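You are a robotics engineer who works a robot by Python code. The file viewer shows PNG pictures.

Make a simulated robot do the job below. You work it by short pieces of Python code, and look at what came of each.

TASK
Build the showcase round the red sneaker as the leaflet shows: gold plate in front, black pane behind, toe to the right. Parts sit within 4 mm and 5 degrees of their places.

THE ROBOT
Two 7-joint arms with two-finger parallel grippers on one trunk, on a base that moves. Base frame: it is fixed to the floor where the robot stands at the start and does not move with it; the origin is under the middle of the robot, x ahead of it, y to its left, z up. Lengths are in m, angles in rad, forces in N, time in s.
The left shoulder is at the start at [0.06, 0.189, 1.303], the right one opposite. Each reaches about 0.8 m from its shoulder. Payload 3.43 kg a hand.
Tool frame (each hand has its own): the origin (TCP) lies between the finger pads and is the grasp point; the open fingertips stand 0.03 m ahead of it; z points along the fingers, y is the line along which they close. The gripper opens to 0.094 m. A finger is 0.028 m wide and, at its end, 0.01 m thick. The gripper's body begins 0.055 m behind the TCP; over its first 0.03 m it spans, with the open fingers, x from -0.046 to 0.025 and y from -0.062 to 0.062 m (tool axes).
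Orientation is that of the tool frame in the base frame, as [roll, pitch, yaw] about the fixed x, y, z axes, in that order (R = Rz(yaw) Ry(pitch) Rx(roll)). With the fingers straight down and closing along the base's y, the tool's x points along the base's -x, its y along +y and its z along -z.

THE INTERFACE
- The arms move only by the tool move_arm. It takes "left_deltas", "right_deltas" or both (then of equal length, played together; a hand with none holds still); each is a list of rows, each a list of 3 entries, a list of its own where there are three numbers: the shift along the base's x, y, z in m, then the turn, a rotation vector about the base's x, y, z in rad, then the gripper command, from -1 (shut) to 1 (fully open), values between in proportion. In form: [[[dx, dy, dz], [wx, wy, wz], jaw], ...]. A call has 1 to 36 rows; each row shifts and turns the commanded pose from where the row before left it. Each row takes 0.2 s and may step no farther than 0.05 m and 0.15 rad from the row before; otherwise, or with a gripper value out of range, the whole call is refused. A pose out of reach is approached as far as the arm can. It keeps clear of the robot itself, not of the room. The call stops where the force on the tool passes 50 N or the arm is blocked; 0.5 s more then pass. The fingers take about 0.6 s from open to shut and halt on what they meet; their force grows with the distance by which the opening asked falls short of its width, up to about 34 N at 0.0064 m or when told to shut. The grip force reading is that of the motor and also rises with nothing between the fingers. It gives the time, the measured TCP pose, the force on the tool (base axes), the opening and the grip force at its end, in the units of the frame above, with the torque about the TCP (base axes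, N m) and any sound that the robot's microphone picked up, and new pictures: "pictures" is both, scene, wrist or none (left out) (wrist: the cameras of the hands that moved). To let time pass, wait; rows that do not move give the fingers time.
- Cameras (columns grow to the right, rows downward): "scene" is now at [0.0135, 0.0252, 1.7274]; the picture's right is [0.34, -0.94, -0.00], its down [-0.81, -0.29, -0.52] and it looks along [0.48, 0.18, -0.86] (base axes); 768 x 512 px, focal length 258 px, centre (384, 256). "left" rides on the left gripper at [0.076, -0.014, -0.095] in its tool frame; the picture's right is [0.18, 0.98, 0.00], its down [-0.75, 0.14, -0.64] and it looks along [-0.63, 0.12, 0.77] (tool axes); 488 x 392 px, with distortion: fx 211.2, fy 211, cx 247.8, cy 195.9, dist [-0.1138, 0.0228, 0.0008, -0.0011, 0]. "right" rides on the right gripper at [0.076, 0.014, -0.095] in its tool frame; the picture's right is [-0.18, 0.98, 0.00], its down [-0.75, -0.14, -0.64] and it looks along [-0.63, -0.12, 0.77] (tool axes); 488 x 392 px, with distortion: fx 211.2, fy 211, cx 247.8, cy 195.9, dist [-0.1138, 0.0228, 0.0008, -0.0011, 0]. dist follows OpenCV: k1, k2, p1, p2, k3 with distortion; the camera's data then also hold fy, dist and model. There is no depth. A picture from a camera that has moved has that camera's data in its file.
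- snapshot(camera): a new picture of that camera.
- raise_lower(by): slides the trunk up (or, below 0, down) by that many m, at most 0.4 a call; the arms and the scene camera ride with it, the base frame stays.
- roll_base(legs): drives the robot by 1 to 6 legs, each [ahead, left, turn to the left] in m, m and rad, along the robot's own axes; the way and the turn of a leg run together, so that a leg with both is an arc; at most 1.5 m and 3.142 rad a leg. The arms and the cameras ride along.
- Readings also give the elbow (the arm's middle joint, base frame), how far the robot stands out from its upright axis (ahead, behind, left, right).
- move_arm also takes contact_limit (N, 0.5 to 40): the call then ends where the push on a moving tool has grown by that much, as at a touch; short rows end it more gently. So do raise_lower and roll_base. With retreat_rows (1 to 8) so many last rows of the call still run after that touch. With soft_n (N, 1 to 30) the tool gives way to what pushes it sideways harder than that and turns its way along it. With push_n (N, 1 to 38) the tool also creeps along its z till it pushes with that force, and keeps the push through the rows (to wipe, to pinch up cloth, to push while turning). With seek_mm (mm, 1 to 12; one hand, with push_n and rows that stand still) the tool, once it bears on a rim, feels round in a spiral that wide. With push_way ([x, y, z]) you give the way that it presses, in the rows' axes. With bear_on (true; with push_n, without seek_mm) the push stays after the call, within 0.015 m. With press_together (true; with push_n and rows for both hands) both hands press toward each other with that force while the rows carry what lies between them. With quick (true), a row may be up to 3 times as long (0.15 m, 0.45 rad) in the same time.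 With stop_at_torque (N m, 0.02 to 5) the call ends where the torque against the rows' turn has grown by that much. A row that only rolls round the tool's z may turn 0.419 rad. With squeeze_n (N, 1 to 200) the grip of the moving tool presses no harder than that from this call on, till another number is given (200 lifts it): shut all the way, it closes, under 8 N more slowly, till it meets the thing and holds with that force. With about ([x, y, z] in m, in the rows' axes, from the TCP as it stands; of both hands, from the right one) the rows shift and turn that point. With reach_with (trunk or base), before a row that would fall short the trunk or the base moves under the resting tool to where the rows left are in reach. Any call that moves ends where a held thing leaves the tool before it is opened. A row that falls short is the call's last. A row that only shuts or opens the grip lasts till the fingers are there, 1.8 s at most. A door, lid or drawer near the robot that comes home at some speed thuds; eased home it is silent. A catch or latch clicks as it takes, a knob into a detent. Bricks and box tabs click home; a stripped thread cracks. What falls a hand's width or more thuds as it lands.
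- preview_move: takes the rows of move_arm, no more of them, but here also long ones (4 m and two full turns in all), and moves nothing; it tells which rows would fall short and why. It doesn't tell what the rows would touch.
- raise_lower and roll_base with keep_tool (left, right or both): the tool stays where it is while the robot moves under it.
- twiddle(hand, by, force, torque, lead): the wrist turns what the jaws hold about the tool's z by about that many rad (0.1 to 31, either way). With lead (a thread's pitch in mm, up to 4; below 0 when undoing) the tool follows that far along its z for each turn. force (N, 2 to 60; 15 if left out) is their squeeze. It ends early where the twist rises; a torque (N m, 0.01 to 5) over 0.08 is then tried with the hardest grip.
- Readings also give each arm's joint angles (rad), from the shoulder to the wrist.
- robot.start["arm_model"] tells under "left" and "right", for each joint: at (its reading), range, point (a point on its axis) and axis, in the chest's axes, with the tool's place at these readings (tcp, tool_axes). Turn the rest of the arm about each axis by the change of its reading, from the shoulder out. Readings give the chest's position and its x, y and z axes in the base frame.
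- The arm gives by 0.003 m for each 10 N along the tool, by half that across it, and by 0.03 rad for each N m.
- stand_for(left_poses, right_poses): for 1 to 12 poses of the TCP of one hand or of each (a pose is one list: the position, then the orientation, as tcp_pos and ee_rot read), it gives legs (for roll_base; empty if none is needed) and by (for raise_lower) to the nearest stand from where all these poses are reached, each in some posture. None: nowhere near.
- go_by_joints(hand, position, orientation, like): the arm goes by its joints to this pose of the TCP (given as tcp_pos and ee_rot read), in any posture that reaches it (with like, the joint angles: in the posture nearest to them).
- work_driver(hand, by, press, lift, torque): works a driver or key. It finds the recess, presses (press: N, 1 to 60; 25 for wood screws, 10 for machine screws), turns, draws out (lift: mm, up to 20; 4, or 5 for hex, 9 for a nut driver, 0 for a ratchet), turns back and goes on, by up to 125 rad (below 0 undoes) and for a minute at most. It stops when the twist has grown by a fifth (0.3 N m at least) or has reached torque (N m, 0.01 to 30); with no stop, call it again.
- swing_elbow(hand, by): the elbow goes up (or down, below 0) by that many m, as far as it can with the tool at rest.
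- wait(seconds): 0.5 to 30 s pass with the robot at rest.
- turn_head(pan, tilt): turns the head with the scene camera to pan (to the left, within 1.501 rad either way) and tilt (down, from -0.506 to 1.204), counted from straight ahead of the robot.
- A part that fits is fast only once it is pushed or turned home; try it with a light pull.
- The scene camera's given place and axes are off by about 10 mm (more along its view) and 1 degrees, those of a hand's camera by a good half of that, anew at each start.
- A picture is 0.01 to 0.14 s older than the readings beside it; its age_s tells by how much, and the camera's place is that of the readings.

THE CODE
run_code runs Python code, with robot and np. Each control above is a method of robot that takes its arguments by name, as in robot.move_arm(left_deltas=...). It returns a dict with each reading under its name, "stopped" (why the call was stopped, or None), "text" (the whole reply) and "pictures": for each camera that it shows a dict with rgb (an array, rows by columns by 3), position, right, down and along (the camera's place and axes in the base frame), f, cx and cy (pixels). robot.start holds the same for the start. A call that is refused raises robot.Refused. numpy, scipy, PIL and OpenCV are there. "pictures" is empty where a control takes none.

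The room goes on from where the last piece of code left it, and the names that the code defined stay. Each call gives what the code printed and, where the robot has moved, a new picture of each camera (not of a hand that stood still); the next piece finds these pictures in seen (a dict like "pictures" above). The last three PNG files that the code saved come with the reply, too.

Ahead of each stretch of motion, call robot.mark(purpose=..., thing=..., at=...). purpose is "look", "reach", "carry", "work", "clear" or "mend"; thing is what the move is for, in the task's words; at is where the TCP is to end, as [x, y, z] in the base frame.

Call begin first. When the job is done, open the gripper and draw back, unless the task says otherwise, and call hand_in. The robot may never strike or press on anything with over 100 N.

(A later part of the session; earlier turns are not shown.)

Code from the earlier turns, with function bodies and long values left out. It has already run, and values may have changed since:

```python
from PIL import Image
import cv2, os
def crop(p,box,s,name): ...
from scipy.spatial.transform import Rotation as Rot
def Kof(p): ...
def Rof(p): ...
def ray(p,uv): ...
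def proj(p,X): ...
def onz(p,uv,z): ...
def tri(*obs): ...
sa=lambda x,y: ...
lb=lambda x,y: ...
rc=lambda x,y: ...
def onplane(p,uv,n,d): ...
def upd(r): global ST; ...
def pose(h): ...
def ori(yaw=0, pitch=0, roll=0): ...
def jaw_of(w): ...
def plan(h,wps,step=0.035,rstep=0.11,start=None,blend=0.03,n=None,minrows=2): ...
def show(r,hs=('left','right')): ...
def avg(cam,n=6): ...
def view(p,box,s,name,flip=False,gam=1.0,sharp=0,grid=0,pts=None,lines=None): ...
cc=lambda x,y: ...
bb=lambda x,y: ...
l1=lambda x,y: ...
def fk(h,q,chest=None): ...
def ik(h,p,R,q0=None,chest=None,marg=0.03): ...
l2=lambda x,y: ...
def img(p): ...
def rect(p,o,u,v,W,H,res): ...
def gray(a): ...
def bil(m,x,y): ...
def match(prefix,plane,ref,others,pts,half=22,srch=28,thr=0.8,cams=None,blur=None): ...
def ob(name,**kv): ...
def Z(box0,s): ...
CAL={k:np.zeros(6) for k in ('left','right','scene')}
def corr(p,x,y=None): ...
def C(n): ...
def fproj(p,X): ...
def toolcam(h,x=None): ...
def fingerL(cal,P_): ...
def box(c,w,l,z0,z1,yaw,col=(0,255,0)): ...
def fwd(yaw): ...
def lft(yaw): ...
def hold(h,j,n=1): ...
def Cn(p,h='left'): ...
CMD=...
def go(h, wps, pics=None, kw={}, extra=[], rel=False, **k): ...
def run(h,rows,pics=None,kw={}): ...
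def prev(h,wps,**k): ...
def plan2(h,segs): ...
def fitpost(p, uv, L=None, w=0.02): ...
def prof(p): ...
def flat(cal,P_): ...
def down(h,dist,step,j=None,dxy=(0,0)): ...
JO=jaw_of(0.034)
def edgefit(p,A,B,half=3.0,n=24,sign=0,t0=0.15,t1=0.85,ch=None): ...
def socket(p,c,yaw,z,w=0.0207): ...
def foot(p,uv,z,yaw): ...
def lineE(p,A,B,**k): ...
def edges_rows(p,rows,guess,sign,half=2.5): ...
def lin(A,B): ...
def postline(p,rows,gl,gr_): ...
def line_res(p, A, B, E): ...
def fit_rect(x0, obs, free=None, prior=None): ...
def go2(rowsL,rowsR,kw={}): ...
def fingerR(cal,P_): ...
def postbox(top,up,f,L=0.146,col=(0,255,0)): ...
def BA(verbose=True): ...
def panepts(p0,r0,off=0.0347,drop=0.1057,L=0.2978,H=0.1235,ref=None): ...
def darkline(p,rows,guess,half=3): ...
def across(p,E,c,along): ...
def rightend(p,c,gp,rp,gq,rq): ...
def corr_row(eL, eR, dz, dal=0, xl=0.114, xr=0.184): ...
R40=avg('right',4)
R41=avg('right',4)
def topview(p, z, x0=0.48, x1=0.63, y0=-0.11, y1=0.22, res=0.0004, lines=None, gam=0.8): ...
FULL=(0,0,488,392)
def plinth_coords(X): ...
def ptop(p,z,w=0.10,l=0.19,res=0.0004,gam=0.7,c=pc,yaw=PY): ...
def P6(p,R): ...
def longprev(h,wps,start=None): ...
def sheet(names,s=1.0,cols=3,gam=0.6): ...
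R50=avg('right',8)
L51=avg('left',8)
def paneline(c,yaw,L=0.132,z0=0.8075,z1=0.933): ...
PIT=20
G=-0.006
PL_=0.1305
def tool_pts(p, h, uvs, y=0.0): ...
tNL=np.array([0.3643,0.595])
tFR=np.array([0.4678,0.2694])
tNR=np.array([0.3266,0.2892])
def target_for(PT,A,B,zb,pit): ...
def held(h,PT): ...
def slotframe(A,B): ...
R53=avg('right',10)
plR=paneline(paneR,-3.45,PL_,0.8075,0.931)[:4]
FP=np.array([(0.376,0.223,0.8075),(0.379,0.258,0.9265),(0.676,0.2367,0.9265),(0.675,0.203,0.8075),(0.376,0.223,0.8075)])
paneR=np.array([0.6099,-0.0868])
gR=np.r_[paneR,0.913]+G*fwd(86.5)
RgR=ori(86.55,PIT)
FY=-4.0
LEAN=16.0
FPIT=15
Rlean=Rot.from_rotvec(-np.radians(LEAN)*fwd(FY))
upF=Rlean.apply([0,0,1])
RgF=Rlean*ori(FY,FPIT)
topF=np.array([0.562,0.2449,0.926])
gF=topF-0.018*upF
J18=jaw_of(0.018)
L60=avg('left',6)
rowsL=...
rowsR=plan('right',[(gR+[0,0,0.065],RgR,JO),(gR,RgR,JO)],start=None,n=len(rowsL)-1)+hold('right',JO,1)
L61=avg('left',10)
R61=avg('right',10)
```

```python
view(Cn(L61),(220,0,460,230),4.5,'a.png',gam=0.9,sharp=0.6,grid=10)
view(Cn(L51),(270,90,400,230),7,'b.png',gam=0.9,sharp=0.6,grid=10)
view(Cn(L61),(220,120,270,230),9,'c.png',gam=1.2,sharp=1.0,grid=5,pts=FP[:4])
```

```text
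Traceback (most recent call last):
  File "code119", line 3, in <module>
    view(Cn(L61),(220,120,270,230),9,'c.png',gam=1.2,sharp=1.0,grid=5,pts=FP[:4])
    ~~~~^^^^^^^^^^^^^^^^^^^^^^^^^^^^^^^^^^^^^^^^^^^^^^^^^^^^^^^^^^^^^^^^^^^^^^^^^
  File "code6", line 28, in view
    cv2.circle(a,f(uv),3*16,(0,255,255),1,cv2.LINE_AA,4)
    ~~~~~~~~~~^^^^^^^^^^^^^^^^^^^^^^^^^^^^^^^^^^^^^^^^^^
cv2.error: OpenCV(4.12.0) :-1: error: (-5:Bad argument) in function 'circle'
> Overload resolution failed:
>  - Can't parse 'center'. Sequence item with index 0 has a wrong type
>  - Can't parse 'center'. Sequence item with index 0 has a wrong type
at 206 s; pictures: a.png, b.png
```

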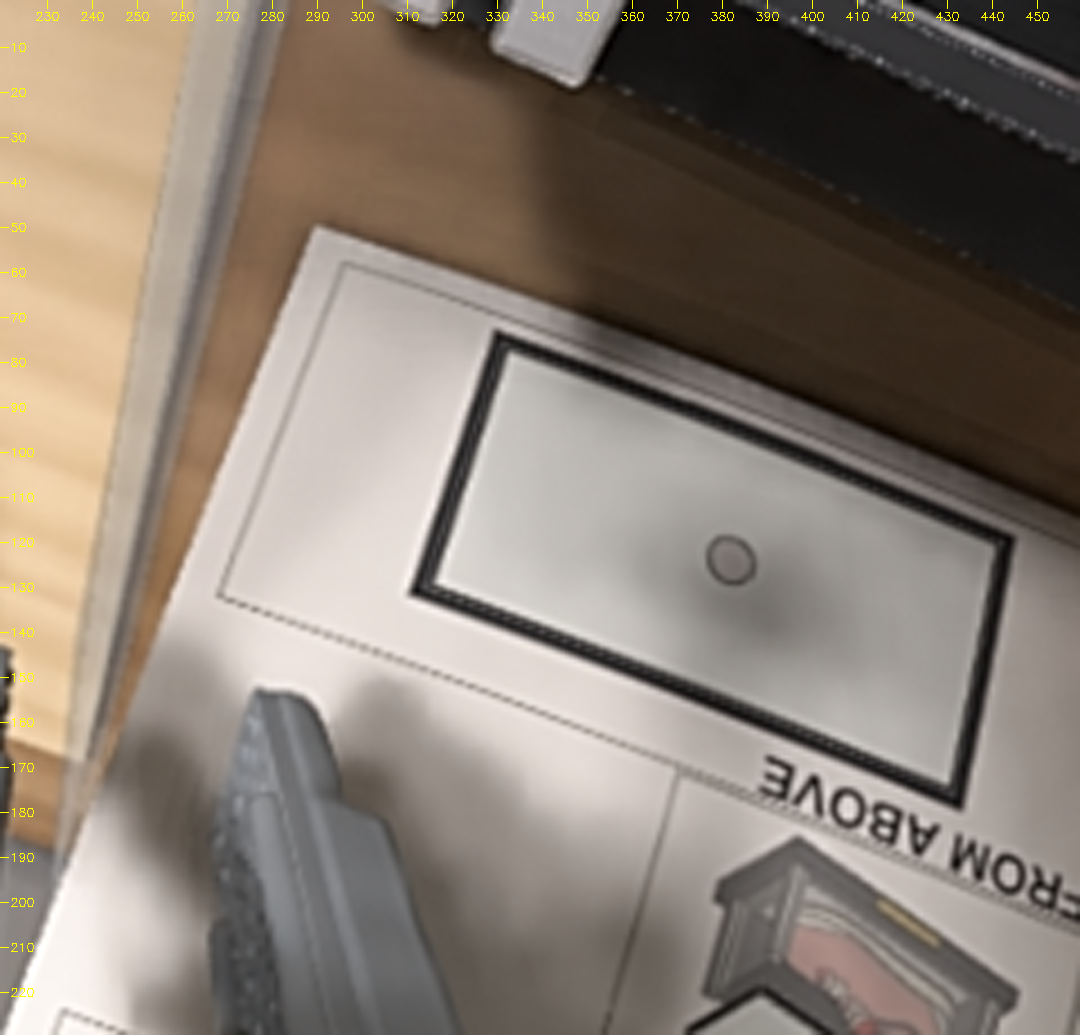

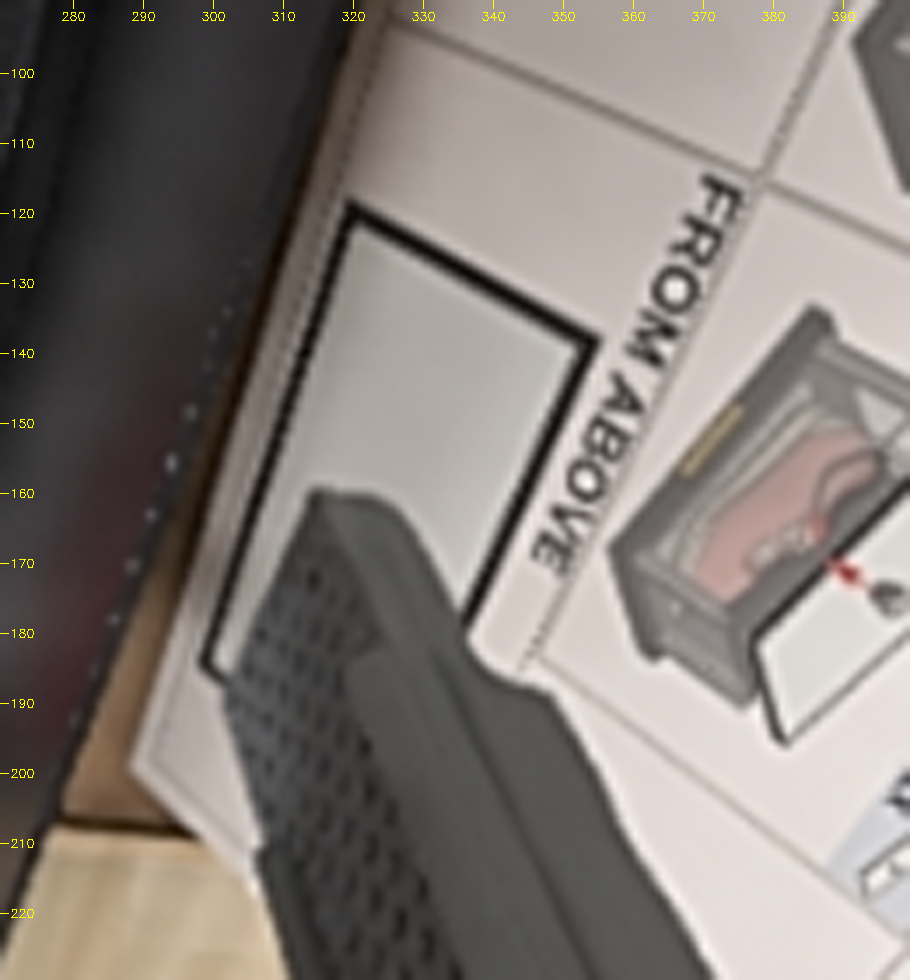

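```python
a,b=Cn(L61),Cn(L51)
prs=[((289.3,49.7),(288.3,199.5)),((329.5,72.8),(298.2,184.6)),((445,119.2),(319.2,118.2)),((433.2,179.5),(355.3,137.8)),((370.3,171.3),(346,183.5))]
X=[]
for u,v in prs:
    x,e=tri((a,u),(b,v));X.append(x);print(np.round(x,4),e)
X=np.array(X);c=X.mean(0);n=np.linalg.svd(X-c)[2][2];n*=-np.sign(n[0]);print('normal',n,np.degrees(np.arcsin(n[2])))
LFn,LFd=n,n@c
for uv in [(289.3,49.7),(262,118),(240,180),(222,226)]: print('edge',np.round(onplane(a,uv,LFn,LFd),4))
# finger corner clearances at the grip
def clear(P,R,w):
    pts=np.array([[sx*0.014,sy*(w/2+t),z] for sx in (-1,1) for sy in (-1,1) for t,z in ((0,0.03),(0.010,0.03),(0.016,0.012))])
    W=P+R.apply(pts);d=W@LFn-LFd;k=np.argmin(d);return d[k],W[k]
for xx in (0.562,0.555,0.548):
    g_=gF+[xx-0.562,0,0];print(xx,clear(g_,RgF,0.034),clear(g_,RgF,0.022))
# pane edges
Eb=edges_rows(a,range(10,135,12),lambda r_:263.3+(r_-0)*(238.5-263.3)/(140),-1,half=2)
Et=edges_rows(a,range(10,135,12),lambda r_:282.3+(r_-0)*(251-282.3)/(135),0,half=2)
print(Eb.T,Et.T)
Xb=np.array([onz(a,uv,0.8075) for uv in Eb]);Xt=np.array([onz(a,uv,0.9258) for uv in Et])
print(np.round(Xb[:,:2].T,4));print(np.round(Xt[:,:2].T,4));print(np.polyfit(Xb[:,0]-0.555,Xb[:,1],1),np.polyfit(Xt[:,0]-0.555,Xt[:,1],1))
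view(a,(220,120,270,230),9,'c.png',gam=1.2,sharp=1.0,grid=5,pts=FP[2:4])
```

```text
[0.5379 0.2455 0.8042] [array([-0.1,  0.6]), array([-0.3, -0.1])]
[0.5463 0.2913 0.8132] [array([-0.3,  0.9]), array([-0.5, -0.1])]
[0.5517 0.4189 0.815 ] [array([-0.2,  0.3]), array([-0.2, -0.1])]
[0.5855 0.4174 0.8728] [array([-0.1,  0.2]), array([-0.1, -0.1])]
[0.5903 0.3533 0.8872] [array([-0.1,  0.3]), array([-0.2, -0.1])]
normal [-0.8671  0.0378  0.4967] 29.783539375619668
edge [0.5376 0.2454 0.8029]
edge [0.5788 0.2428 0.8751]
edge [0.61   0.2429 0.9295]
edge [0.6315 0.2415 0.9672]
0.562 (np.float64(-0.003218036064914276), array([0.5842, 0.2574, 0.8769])) (np.float64(-0.0022653390980888477), array([0.5838, 0.2516, 0.8785]))
0.555 (np.float64(0.002851547755229611), array([0.5772, 0.2574, 0.8769])) (np.float64(0.003804244722054928), array([0.5768, 0.2516, 0.8785]))
0.548 (np.float64(0.008921131575373387), array([0.5702, 0.2574, 0.8769])) (np.float64(0.009873828542198815), array([0.5698, 0.2516, 0.8785]))
[[259.7865 257.9858 255.7411 253.5901 251.2506 249.0856 247.1185 244.9193 242.6851 240.5566 238.4363]
 [ 10.      22.      34.      46.      58.      70.      82.      94.     106.     118.     130.    ]] [[281.1985 278.2499 275.2502 272.4217 269.3405 264.0882 263.248  258.3555 255.5794 252.7337 249.8706]
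 [ 10.      22.      34.      46.      58.      70.      82.      94.     106.     118.     130.    ]]
[[0.5085 0.5187 0.5295 0.5411 0.5535 0.5668 0.581  0.5965 0.6134 0.6318 0.6521]
 [0.2102 0.2099 0.2092 0.2085 0.2076 0.2068 0.2061 0.2051 0.2039 0.2028 0.2015]]
[[0.4861 0.4912 0.4966 0.5024 0.5085 0.5155 0.5223 0.5304 0.5388 0.548  0.5581]
 [0.2505 0.2502 0.2498 0.2495 0.249  0.2472 0.2479 0.2462 0.2457 0.245  0.2443]]
[-0.0619  0.2076] [-0.0918  0.2444]
at 206 s; pictures: c.png
```

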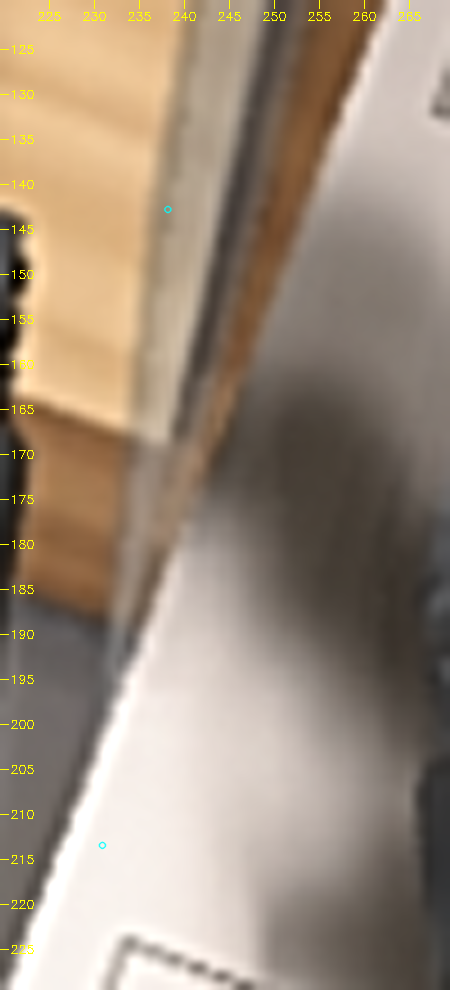

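```python
S61=avg('scene',8)
def cambox(h,p,w=0.021,d=0.023):
    o=p['position'];r_,dn,al=[np.array(p[k]) for k in ('right','down','along')]
    F=[o+a*w*r_+b*w*dn for a,b in ((-1,-1),(1,-1),(1,1),(-1,1),(-1,-1))];B=[f-d*al for f in F]
    return [np.array(F),np.array(B)]+[np.array([f,b]) for f,b in zip(F[:4],B[:4])]
try: sq=corr(S61,CAL['scene'])
except Exception as e: print(e);sq=S61
view(sq,(325,185,405,265),12,'a.png',gam=0.7,sharp=0.6)
view(sq,(325,185,405,265),12,'b.png',gam=0.7,sharp=0.6,lines=cambox('left',L61))
view(R41,(220,170,300,260),10,'c.png',gam=0.6,sharp=0.6)
```

```text
at 206 s; pictures: a.png, b.png, c.png
```

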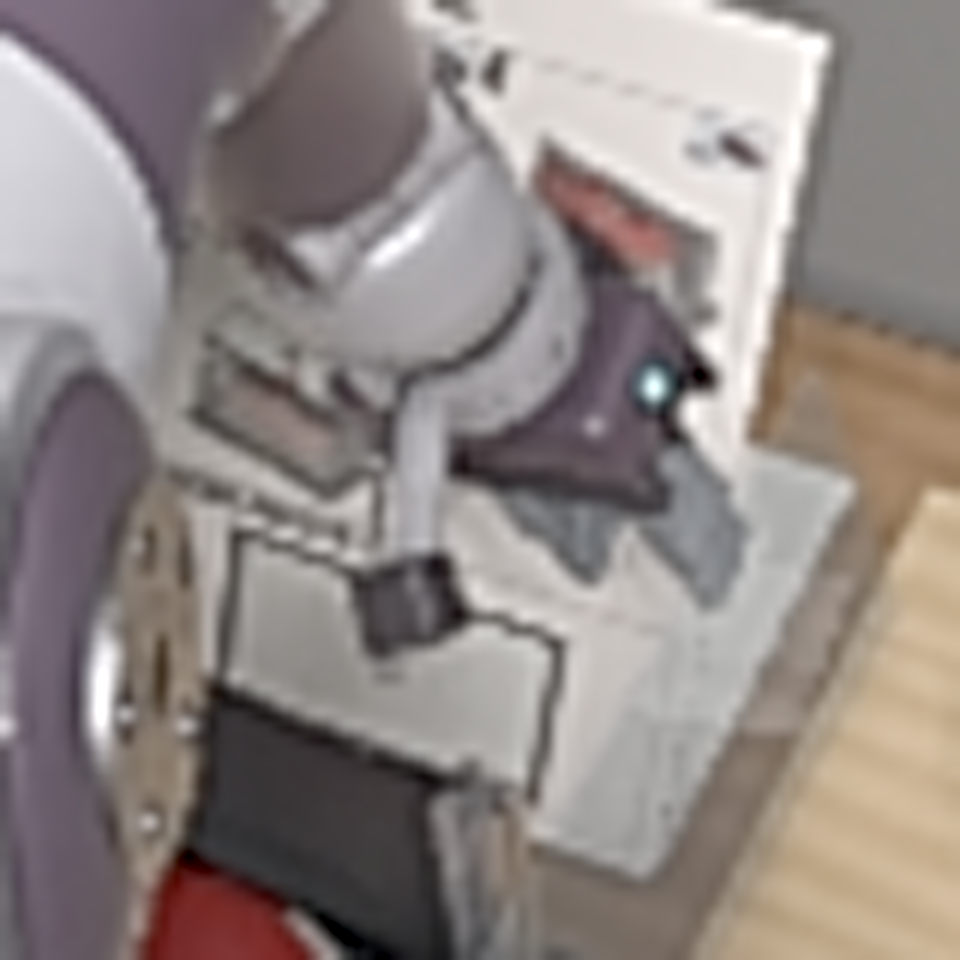

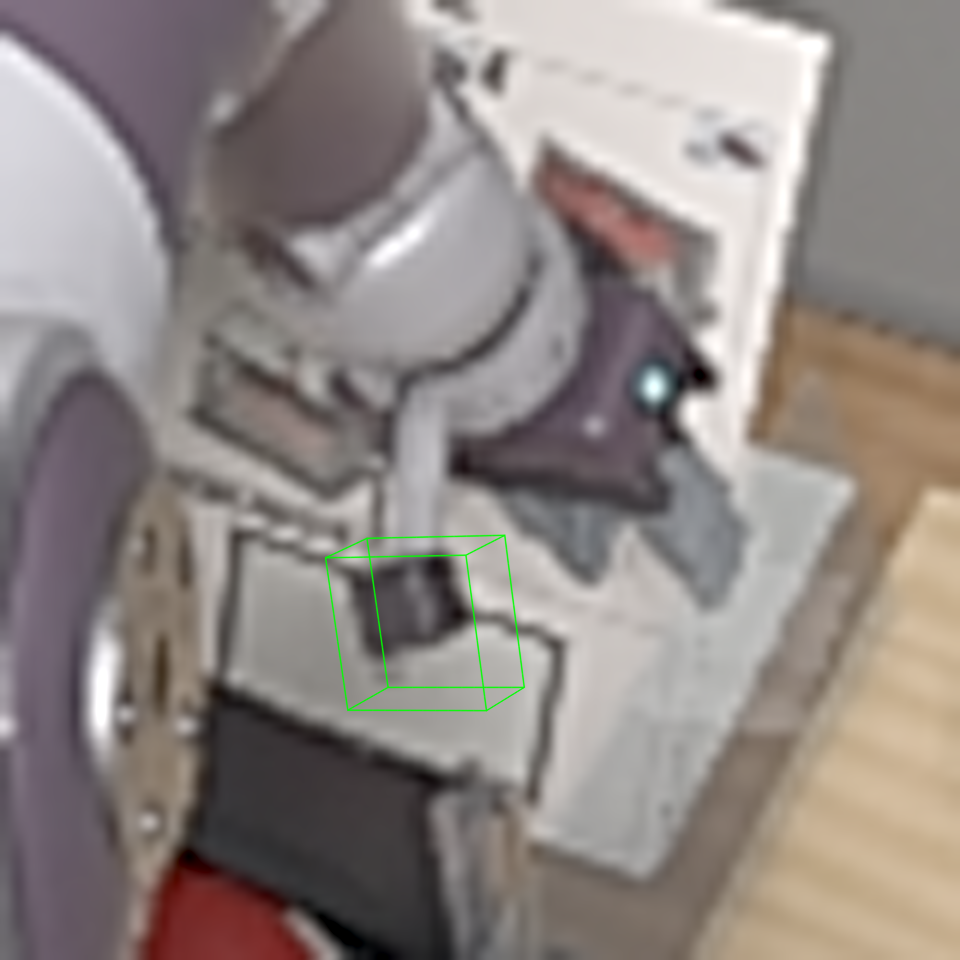

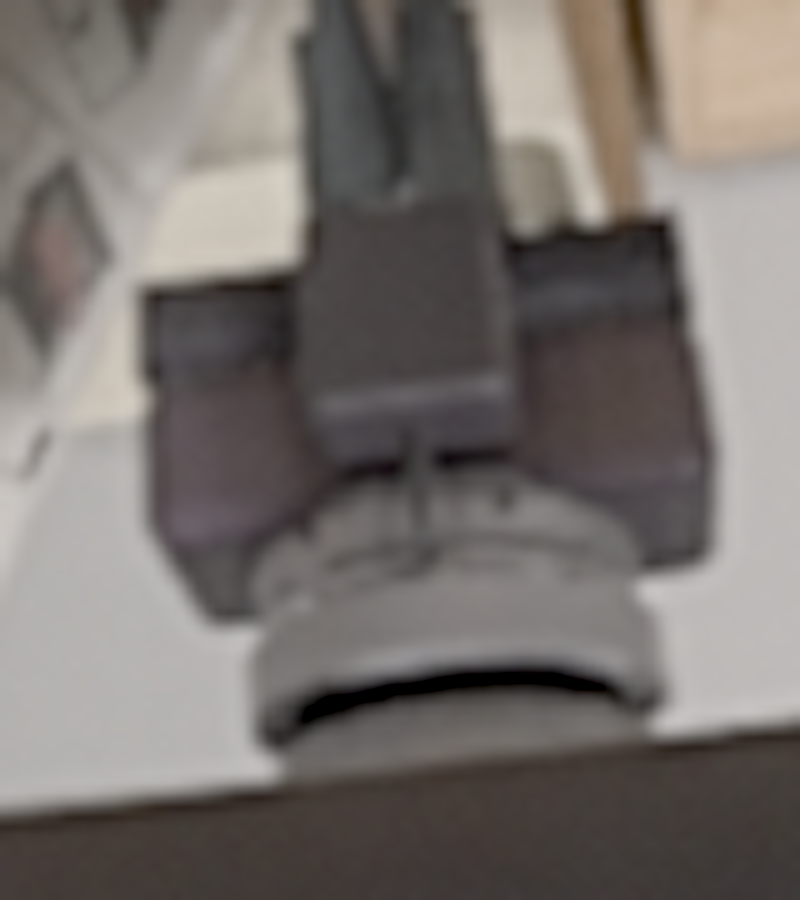

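```python
FY=-3.6;LEAN=16.6
Rlean=Rot.from_rotvec(-np.radians(LEAN)*fwd(FY));upF=Rlean.apply([0,0,1])
RgF=Rlean*ori(FY,FPIT);topF=np.array([0.547,0.2449,0.9262]);gF=topF-0.018*upF
J28=jaw_of(0.028)
robot.mark(purpose='reach',thing='clear front pane',at=gF.round(4).tolist())
r=go('left',[(gF+0.045*upF,RgF,J28),(gF,RgF,J28)],rel=True,step=0.014,extra=hold('left',J28,1))
L62=avg('left',10)
FP=np.array([(0.377,0.2091+0.062*0.178,0.8079),(0.379,0.2449+0.062*0.168,0.9262),(0.6763,0.2449-0.062*0.1293,0.9262),(0.6743,0.2091-0.062*0.1193,0.8079)]);FP=np.vstack([FP,FP[:1]])
view(Cn(L62),(160,0,400,260),4,'a.png',gam=0.9,lines=[FP[:4]])
print(clear(*pose('left'),0.028))
```

```text
t 207.8 stopped None
left pos [0.5458 0.2396 0.909 ] rot [-162.66   14.32 -179.39] F [0.3, 0.4, 0.5] T [0.01, -0.01, 0.0] w 0.0278 g 0.1 
   q [0.264, 1.086, 0.506, 1.189, 1.096, 0.401, -1.321] elb [0.373, 0.2643, 1.339]
(np.float64(0.011092870969320268), array([0.5681, 0.2538, 0.8778]))
at 208 s; pictures: scene, left, a.png
```

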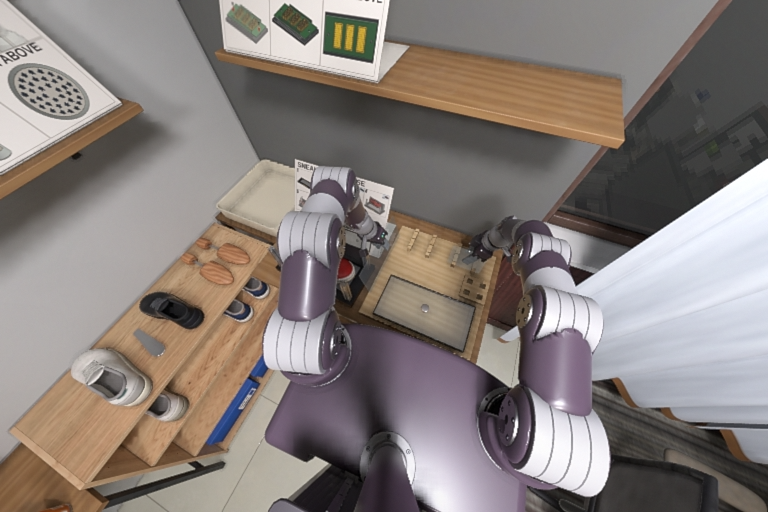

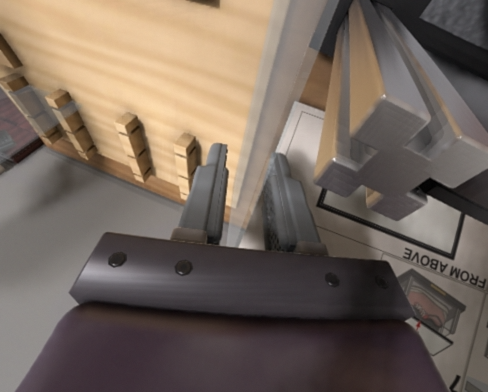

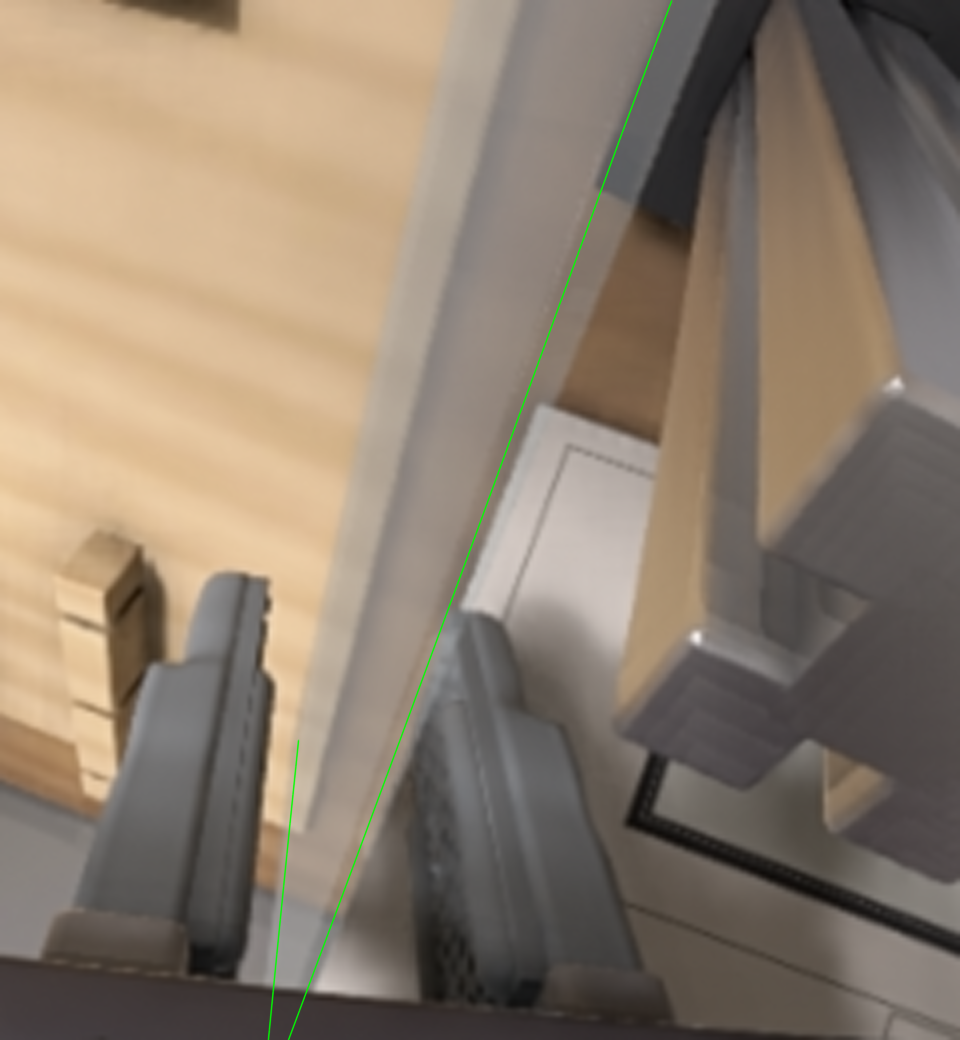

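```python
robot.mark(purpose='reach',thing='clear front pane and right clear side pane',at=gF.round(4).tolist())
r=go2([[[0,0.0006,0],[0,0,0],jaw_of(0.014)]]+hold('left',-1,2),[[[0,0,0.001],[0,0,0],jaw_of(0.016)]]+hold('right',-1,2))
L63=avg('left',10);R63=avg('right',10);GF_grip=pose('left');GR_grip=pose('right')
view(Cn(L63),(160,0,400,260),4,'a.png',gam=0.9,lines=[FP[:4]])
view(Cn(R63,'right'),(140,0,340,260),4,'b.png',gam=0.8,lines=[paneline(paneR,-3.45,PL_,0.8075,0.931)])
```

```text
t 208.6 stopped None
left pos [0.5465 0.2403 0.9078] rot [-162.66   14.32 -179.39] F [0.0, -1.7, 0.1] T [0.02, -0.05, 0.0] w 0.0068 g 33.4 
   q [0.264, 1.089, 0.503, 1.189, 1.091, 0.401, -1.316] elb [0.3685, 0.2676, 1.341]
right pos [ 0.6098 -0.095   0.9132] rot [179.74  19.82 -93.33] F [-1.1, -0.1, 0.4] T [0.02, 0.02, 0.02] w 0.0065 g 34.2 
   q [-0.047, 1.398, 0.288, 0.691, 0.497, 0.791, -1.826] elb [0.3921, -0.1752, 1.2793]
left_mean force [-0.36, -0.18, 0.4]
right_mean force [-0.09, -0.18, -0.38]
at 209 s; pictures: scene, right, left, a.png, b.png
```

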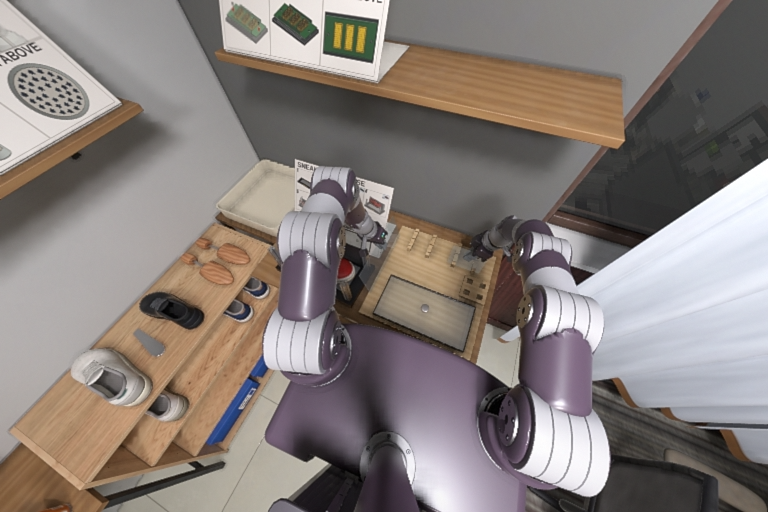

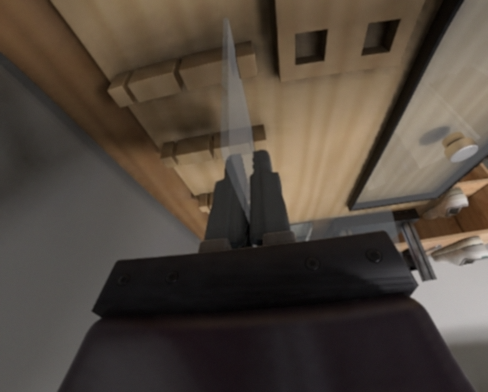

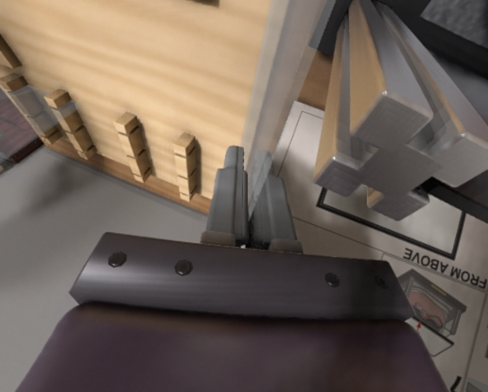

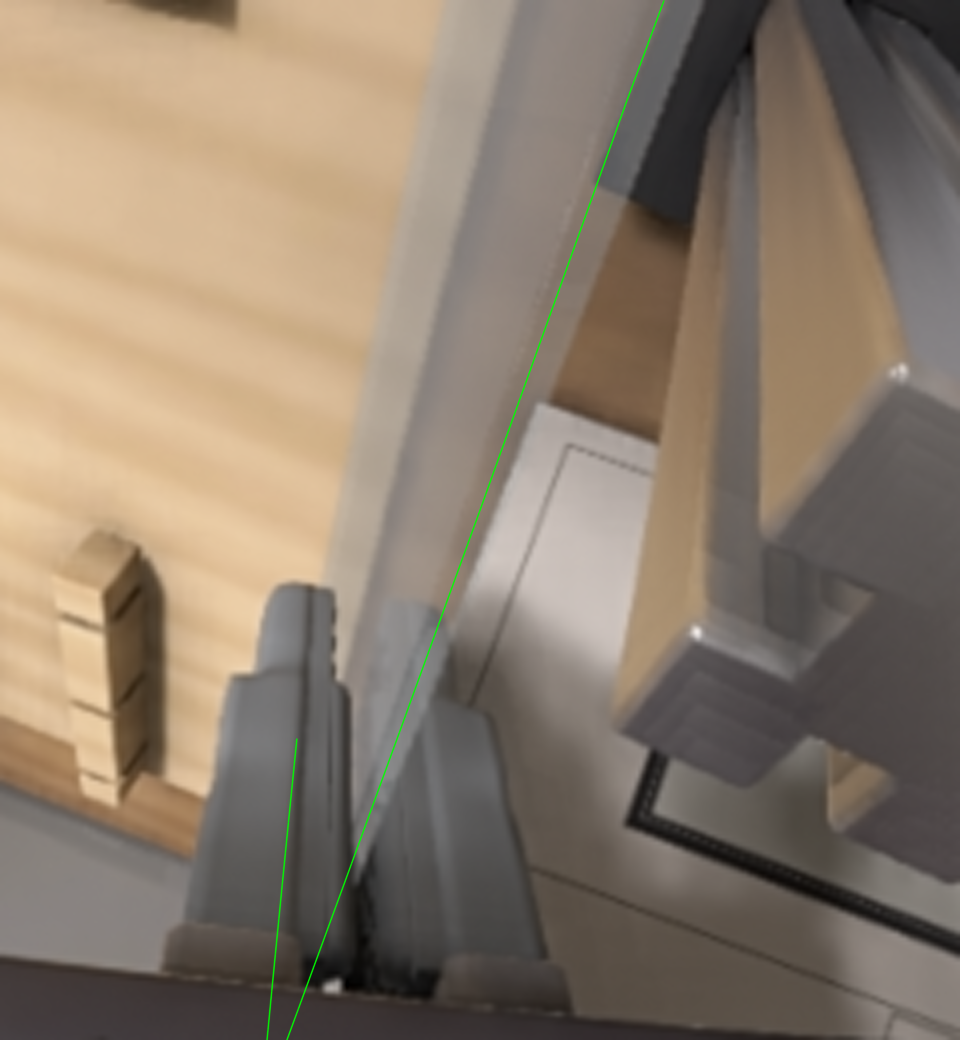

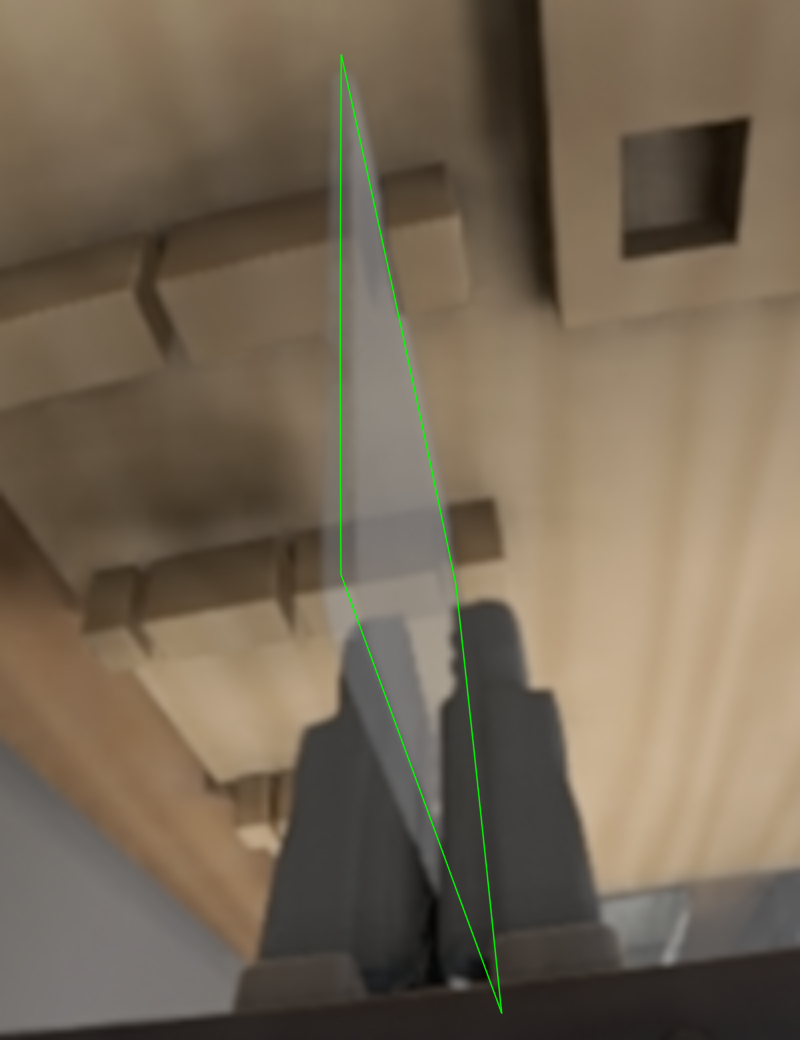

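```python
robot.mark(purpose='carry',thing='right clear side pane and clear front pane',at=[0.39,0.28,0.931])
r=go2([[[0,-0.0008,0.0048],[0,0,0],-1.]]*6,[[[0,0,0.005],[0,0,0],-1.]]*6,dict(contact_limit=6))
L64=avg('left',10);R64=avg('right',10)
a=np.hstack([cv2.resize(p['rgb'][0:260,200:360],None,fx=3.5,fy=3.5,interpolation=cv2.INTER_CUBIC) for p in (L63,L64)]);Image.fromarray(a).save('a.png')
a=np.hstack([cv2.resize((255*(p['rgb'][0:260,180:300]/255.)**0.7).astype(np.uint8),None,fx=4,fy=4,interpolation=cv2.INTER_CUBIC) for p in (R63,R64)]);Image.fromarray(a).save('b.png')
```

```text
t 210.3 stopped None
left pos [0.5457 0.2353 0.9382] rot [-162.66   14.32 -179.39] F [-0.4, 0.4, -1.3] T [0.02, -0.04, -0.04] w 0.0068 g 33.9 
   q [0.253, 0.995, 0.504, 1.265, 1.068, 0.405, -1.279] elb [0.3653, 0.2617, 1.366]
right pos [ 0.6102 -0.0941  0.9446] rot [179.74  19.82 -93.33] F [-1.3, 0.1, -0.6] T [0.03, -0.01, -0.03] w 0.0065 g 34.1 
   q [-0.045, 1.283, 0.325, 0.77, 0.497, 0.792, -1.824] elb [0.3926, -0.1755, 1.3098]
at 210 s; pictures: scene, right, left, a.png, b.png
```

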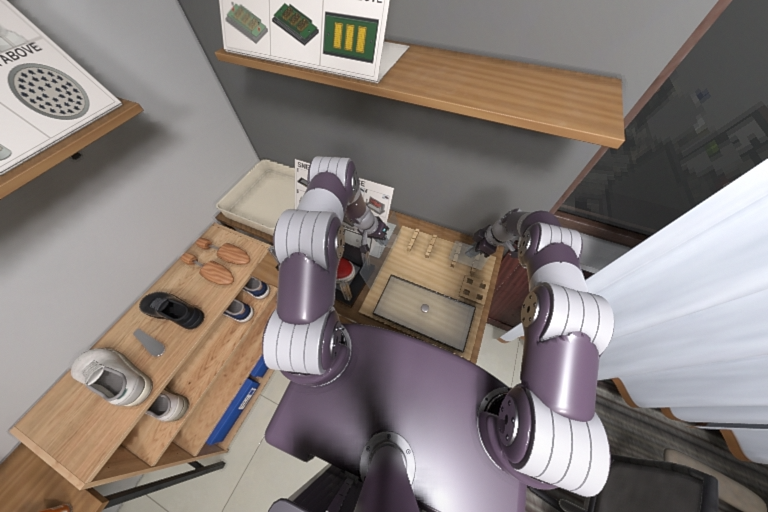

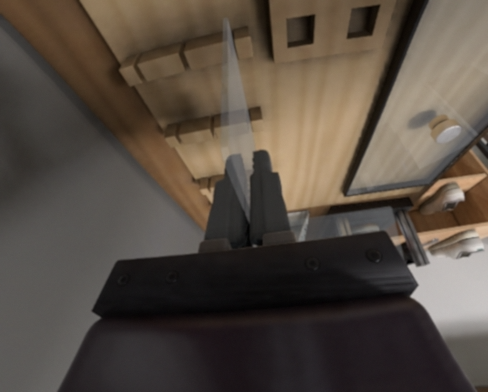

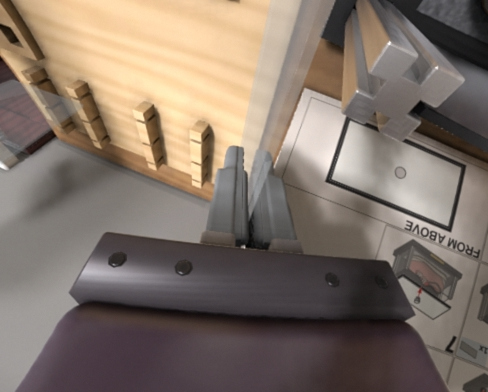

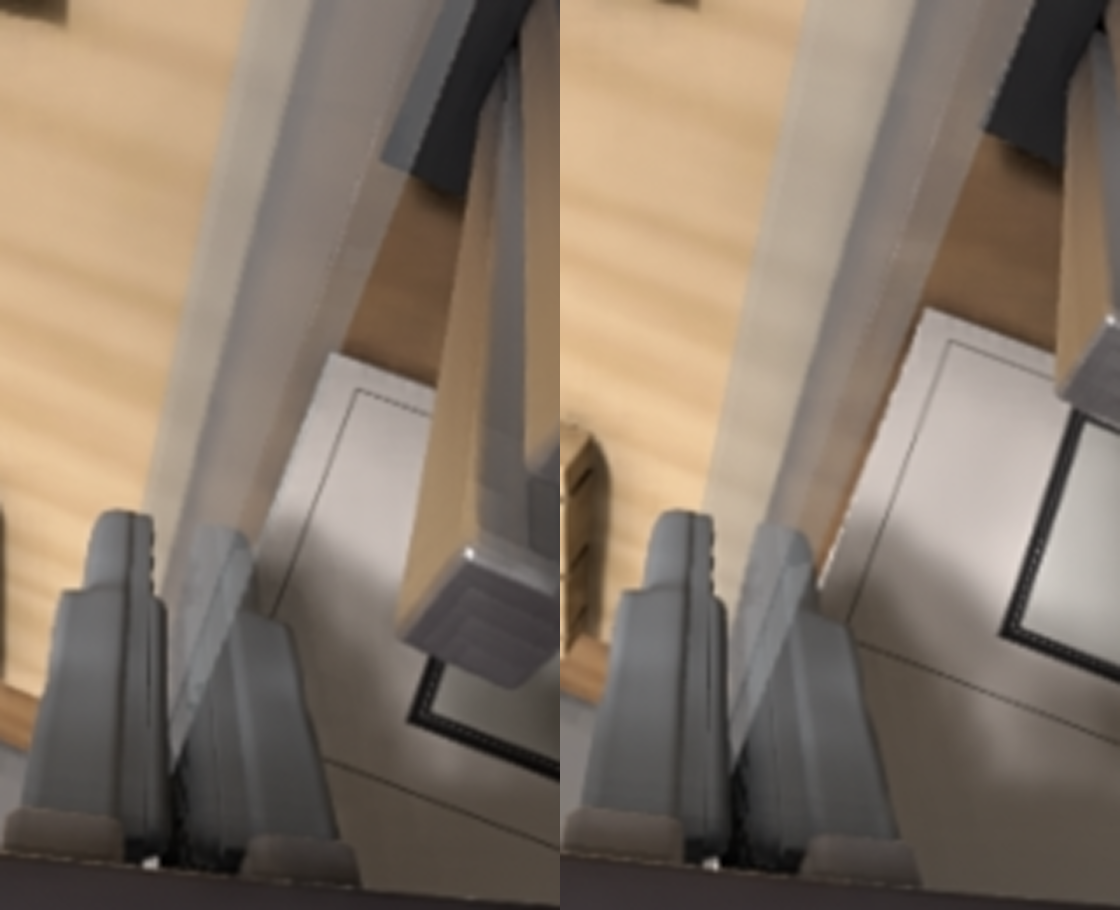

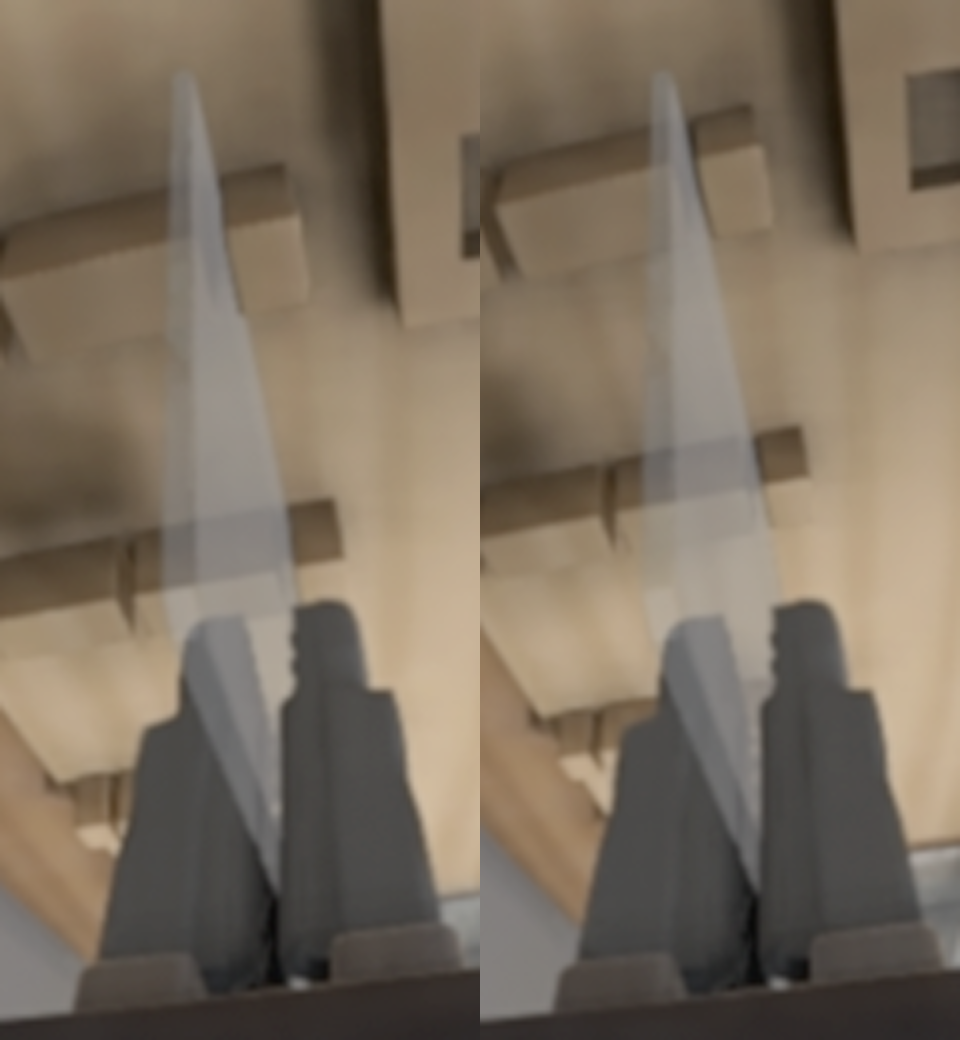

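```python
PTF=GF_grip[1].inv().apply(FP[:4]-GF_grip[0]);print(np.round(PTF*1000,1),np.linalg.norm(PTF[0]-PTF[3]),np.linalg.norm(PTF[0]-PTF[1]))
# make it an exact rectangle in the jaws' plane
def rect_tool(pit,u_near,drop,L,H=0.1235):
    Rr=ori(0,pit).inv()
    return Rr.apply(np.array([[u_near,0,-drop],[u_near,0,H-drop],[u_near+L,0,H-drop],[u_near+L,0,-drop]]))
e=PTF[3]-PTF[0];pitF=np.degrees(np.arctan2(e[2],-e[0]));print('pitch in hand',pitF)
W=ori(0,pitF).apply(PTF);print(np.round(W,4))
PTF=rect_tool(pitF,(W[:,0].mean()-0.1489),-W[[0,3],2].mean(),0.2978)
# right pane: fit along and height from its two near corners
qR_=Cn(R64,'right');P_,R_=pose('right')
view(qR_,(205,5,255,175),7,'a.png',gam=0.8,sharp=1.0,grid=5)
pl=paneline(paneR,-3.45,PL_,0.8075,0.931)[[3,2,1,0]]
for nm,pp,RR in (('R63',GR_grip[0],GR_grip[1]),('R61',np.array([0.6095,-0.0938,0.9118]),GR_grip[1])):
    T=RR.inv().apply(pl-pp);e=T[3]-T[0];pit=np.degrees(np.arctan2(e[2],-e[0]));print(nm,pit,np.round(ori(0,pit).apply(T),4)[[0,2]],np.round(proj(qR_,P_+R_.apply(T*[1,0,1])),1)[:2])
```

```text
[[ 189.1   -1.2   57.8]
 [ 157.6   -1.6  -61.5]
 [-130.3   -0.3   15.1]
 [ -98.7    0.1  134.4]] 0.2978708625273038 0.12343630908286268
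pitch in hand 14.900147882444493
[[-0.1679 -0.0012 -0.1045]
 [-0.1681 -0.0016  0.019 ]
 [ 0.1298 -0.0003  0.019 ]
 [ 0.1299  0.0001 -0.1045]]
R63 19.82364931719707 [[-0.0571  0.0001 -0.1057]
 [ 0.0734  0.0002  0.0178]] [[223.4  17.4]
 [220.2 152.2]]
R61 19.82364931719707 [[-0.0582 -0.0002 -0.1043]
 [ 0.0723 -0.0002  0.0192]] [[222.9  16.1]
 [219.1 153.1]]
at 210 s; pictures: a.png
```

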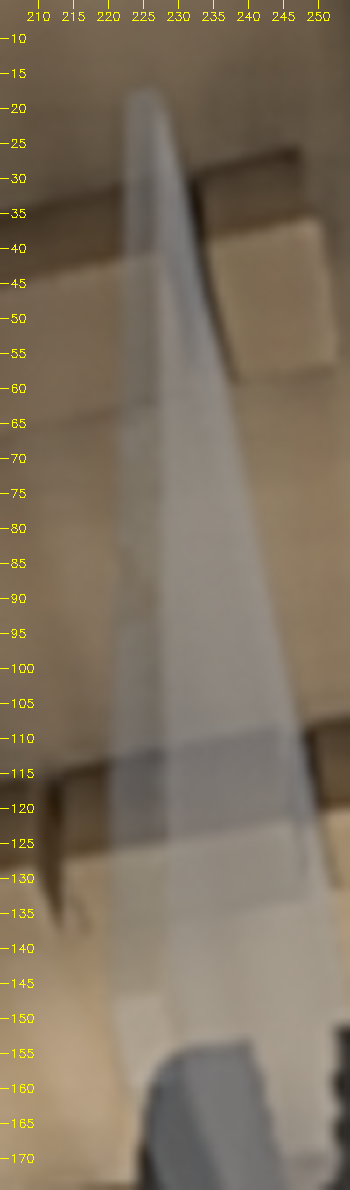

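```python
PTR=rect_tool(19.82,-0.0573,0.1052,PL_)
tpR,tRR=target_for(PTR,tNR,tFR,0.9505+0.012,19.82);print(tpR,tRR.as_euler('xyz',degrees=True))
tpF,tRF=target_for(PTF,tNR,tNL,0.9505+0.012,pitF);print(tpF,tRF.as_euler('xyz',degrees=True))
sfF,eF_,nF_=slotframe(tNR,tNL);sfR,eR_,nR_=slotframe(tNR,tFR)
waitF=tpF+0.13*eF_+[0,0,0.02]
def RL(lean,yaw,pit): return Rot.from_rotvec(-np.radians(lean)*fwd(yaw))*ori(yaw,pit)
wl=[([0.525,0.218,1.02],RL(11,-3.6,pitF),-1),([0.47,0.235,1.09],RL(0,3,pitF),-1),([0.405,0.42,1.10],RL(0,55,pitF),-1),(waitF,tRF,-1)]
rowsL=plan('left',wl,start=CMD['left'],step=0.032,rstep=0.10)
wr=[([0.60,-0.088,1.01],ori(86,19.82),-1),([0.55,-0.02,1.075],ori(68,19.82),-1),([0.415,0.21,1.09],ori(3,19.82),-1),(tpR+[0,0,0.01],tRR,-1),(tpR,tRR,-1)]
rowsR=plan('right',wr,start=CMD['right'],n=len(rowsL)+8)+hold('right',-1,1)
def track(h,rows,PT):
    p,R=CMD[h];out=[]
    for w in rows:
        p=p+np.array(w[0]);R=Rot.from_rotvec(w[1])*R;out.append((p,R,p+R.apply(PT)))
    return out
def dense(C): return np.array([C[0]+(C[3]-C[0])*a+(C[1]-C[0])*b for a in np.linspace(0,1,31) for b in np.linspace(0,1,9)])
TL=track('left',rowsL,PTF);TR=track('right',rowsR,PTR)
from scipy.spatial.distance import cdist
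for i in range(len(TR)):
    pl_,Rl_,Cl=TL[min(i,len(TL)-1)];pr_,Rr_,Cr=TR[i];D=dense(Cl)
    # leaflet: distance to its sheet (y>0.2415, z<1.065)
    dl=np.sqrt(np.maximum(0.2415-D[:,1],0)**2+(D@LFn-LFd)**2+np.maximum(D[:,2]-1.065,0)**2).min()
    pcd=plinth_coords(D);dsh=np.sqrt(np.maximum(np.abs(pcd[:,0])-0.082,0)**2+np.maximum(np.abs(pcd[:,1])-0.166,0)**2+np.maximum(D[:,2]-0.9505,0)**2).min()
    handR=np.vstack([dense(Cr),pr_+Rr_.apply([[0.076,0.014,-0.095],[0,0,-0.08],[0,0,-0.16]])])
    handL=np.vstack([D,pl_+Rl_.apply([[0.076,-0.014,-0.095],[0,0,-0.08],[0,0,-0.16]])])
    print(i,np.round(pl_,3),np.round(pr_,3),'leaflet %.3f case %.3f between %.3f'%(dl,dsh,cdist(handL,handR).min()),'Rz %.3f'%Cr[:,2].min())
go2(rowsL,rowsR,dict(preview=True))
```

```text
[0.3893 0.2804 1.0677] [180.      19.82   172.0177]
[0.3478 0.461  1.067 ] [-180.       14.9001  -97.0281]
0 [0.541 0.232 0.951] [ 0.61  -0.092  0.953] leaflet 0.010 case 0.022 between 0.218 Rz 0.848
1 [0.534 0.226 0.98 ] [ 0.606 -0.091  0.974] leaflet 0.018 case 0.036 between 0.214 Rz 0.869
2 [0.526 0.222 1.009] [ 0.602 -0.087  0.994] leaflet 0.025 case 0.046 between 0.210 Rz 0.889
3 [0.512 0.223 1.035] [ 0.595 -0.08   1.012] leaflet 0.030 case 0.048 between 0.211 Rz 0.906
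4 [0.494 0.228 1.059] [ 0.587 -0.07   1.027] leaflet 0.022 case 0.041 between 0.216 Rz 0.922
5 [0.477 0.236 1.079] [ 0.577 -0.056  1.04 ] leaflet 0.025 case 0.035 between 0.223 Rz 0.935
6 [0.466 0.25  1.09 ] [ 0.567 -0.043  1.053] leaflet 0.042 case 0.036 between 0.235 Rz 0.948
7 [0.458 0.269 1.092] [ 0.557 -0.029  1.065] leaflet 0.052 case 0.037 between 0.250 Rz 0.959
8 [0.451 0.288 1.093] [ 0.548 -0.015  1.072] leaflet 0.063 case 0.038 between 0.263 Rz 0.967
9 [0.444 0.308 1.094] [ 0.539 -0.001  1.076] leaflet 0.075 case 0.039 between 0.275 Rz 0.971
10 [0.437 0.328 1.095] [0.531 0.012 1.077] leaflet 0.087 case 0.040 between 0.285 Rz 0.972
11 [0.431 0.347 1.096] [0.523 0.026 1.078] leaflet 0.100 case 0.041 between 0.291 Rz 0.973
12 [0.424 0.367 1.097] [0.515 0.04  1.079] leaflet 0.115 case 0.042 between 0.292 Rz 0.974
13 [0.417 0.386 1.098] [0.507 0.054 1.08 ] leaflet 0.130 case 0.043 between 0.290 Rz 0.975
14 [0.41  0.407 1.099] [0.499 0.067 1.081] leaflet 0.145 case 0.044 between 0.285 Rz 0.975
15 [0.403 0.431 1.099] [0.491 0.081 1.082] leaflet 0.161 case 0.044 between 0.277 Rz 0.976
16 [0.396 0.459 1.097] [0.483 0.095 1.082] leaflet 0.176 case 0.042 between 0.274 Rz 0.977
17 [0.388 0.488 1.095] [0.475 0.108 1.083] leaflet 0.191 case 0.040 between 0.273 Rz 0.978
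18 [0.381 0.518 1.092] [0.467 0.122 1.084] leaflet 0.206 case 0.037 between 0.275 Rz 0.979
19 [0.374 0.548 1.09 ] [0.459 0.136 1.085] leaflet 0.222 case 0.035 between 0.279 Rz 0.980
20 [0.367 0.578 1.088] [0.45  0.15  1.086] leaflet 0.238 case 0.033 between 0.285 Rz 0.981
21 [0.364 0.59  1.087] [0.442 0.163 1.087] leaflet 0.244 case 0.032 between 0.277 Rz 0.982
22 [0.364 0.59  1.087] [0.434 0.177 1.088] leaflet 0.244 case 0.032 between 0.259 Rz 0.983
23 [0.364 0.59  1.087] [0.426 0.191 1.089] leaflet 0.244 case 0.032 between 0.240 Rz 0.984
24 [0.364 0.59  1.087] [0.418 0.206 1.089] leaflet 0.244 case 0.032 between 0.219 Rz 0.983
25 [0.364 0.59  1.087] [0.411 0.223 1.087] leaflet 0.244 case 0.032 between 0.197 Rz 0.982
26 [0.364 0.59  1.087] [0.403 0.242 1.084] leaflet 0.244 case 0.032 between 0.175 Rz 0.979
27 [0.364 0.59  1.087] [0.397 0.26  1.079] leaflet 0.244 case 0.032 between 0.153 Rz 0.974
28 [0.364 0.59  1.087] [0.39  0.279 1.075] leaflet 0.244 case 0.032 between 0.132 Rz 0.969
29 [0.364 0.59  1.087] [0.389 0.28  1.068] leaflet 0.244 case 0.032 between 0.129 Rz 0.963
30 [0.364 0.59  1.087] [0.389 0.28  1.068] leaflet 0.244 case 0.032 between 0.129 Rz 0.963
31 every row is in reach
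at 210 s; pictures: scene
```

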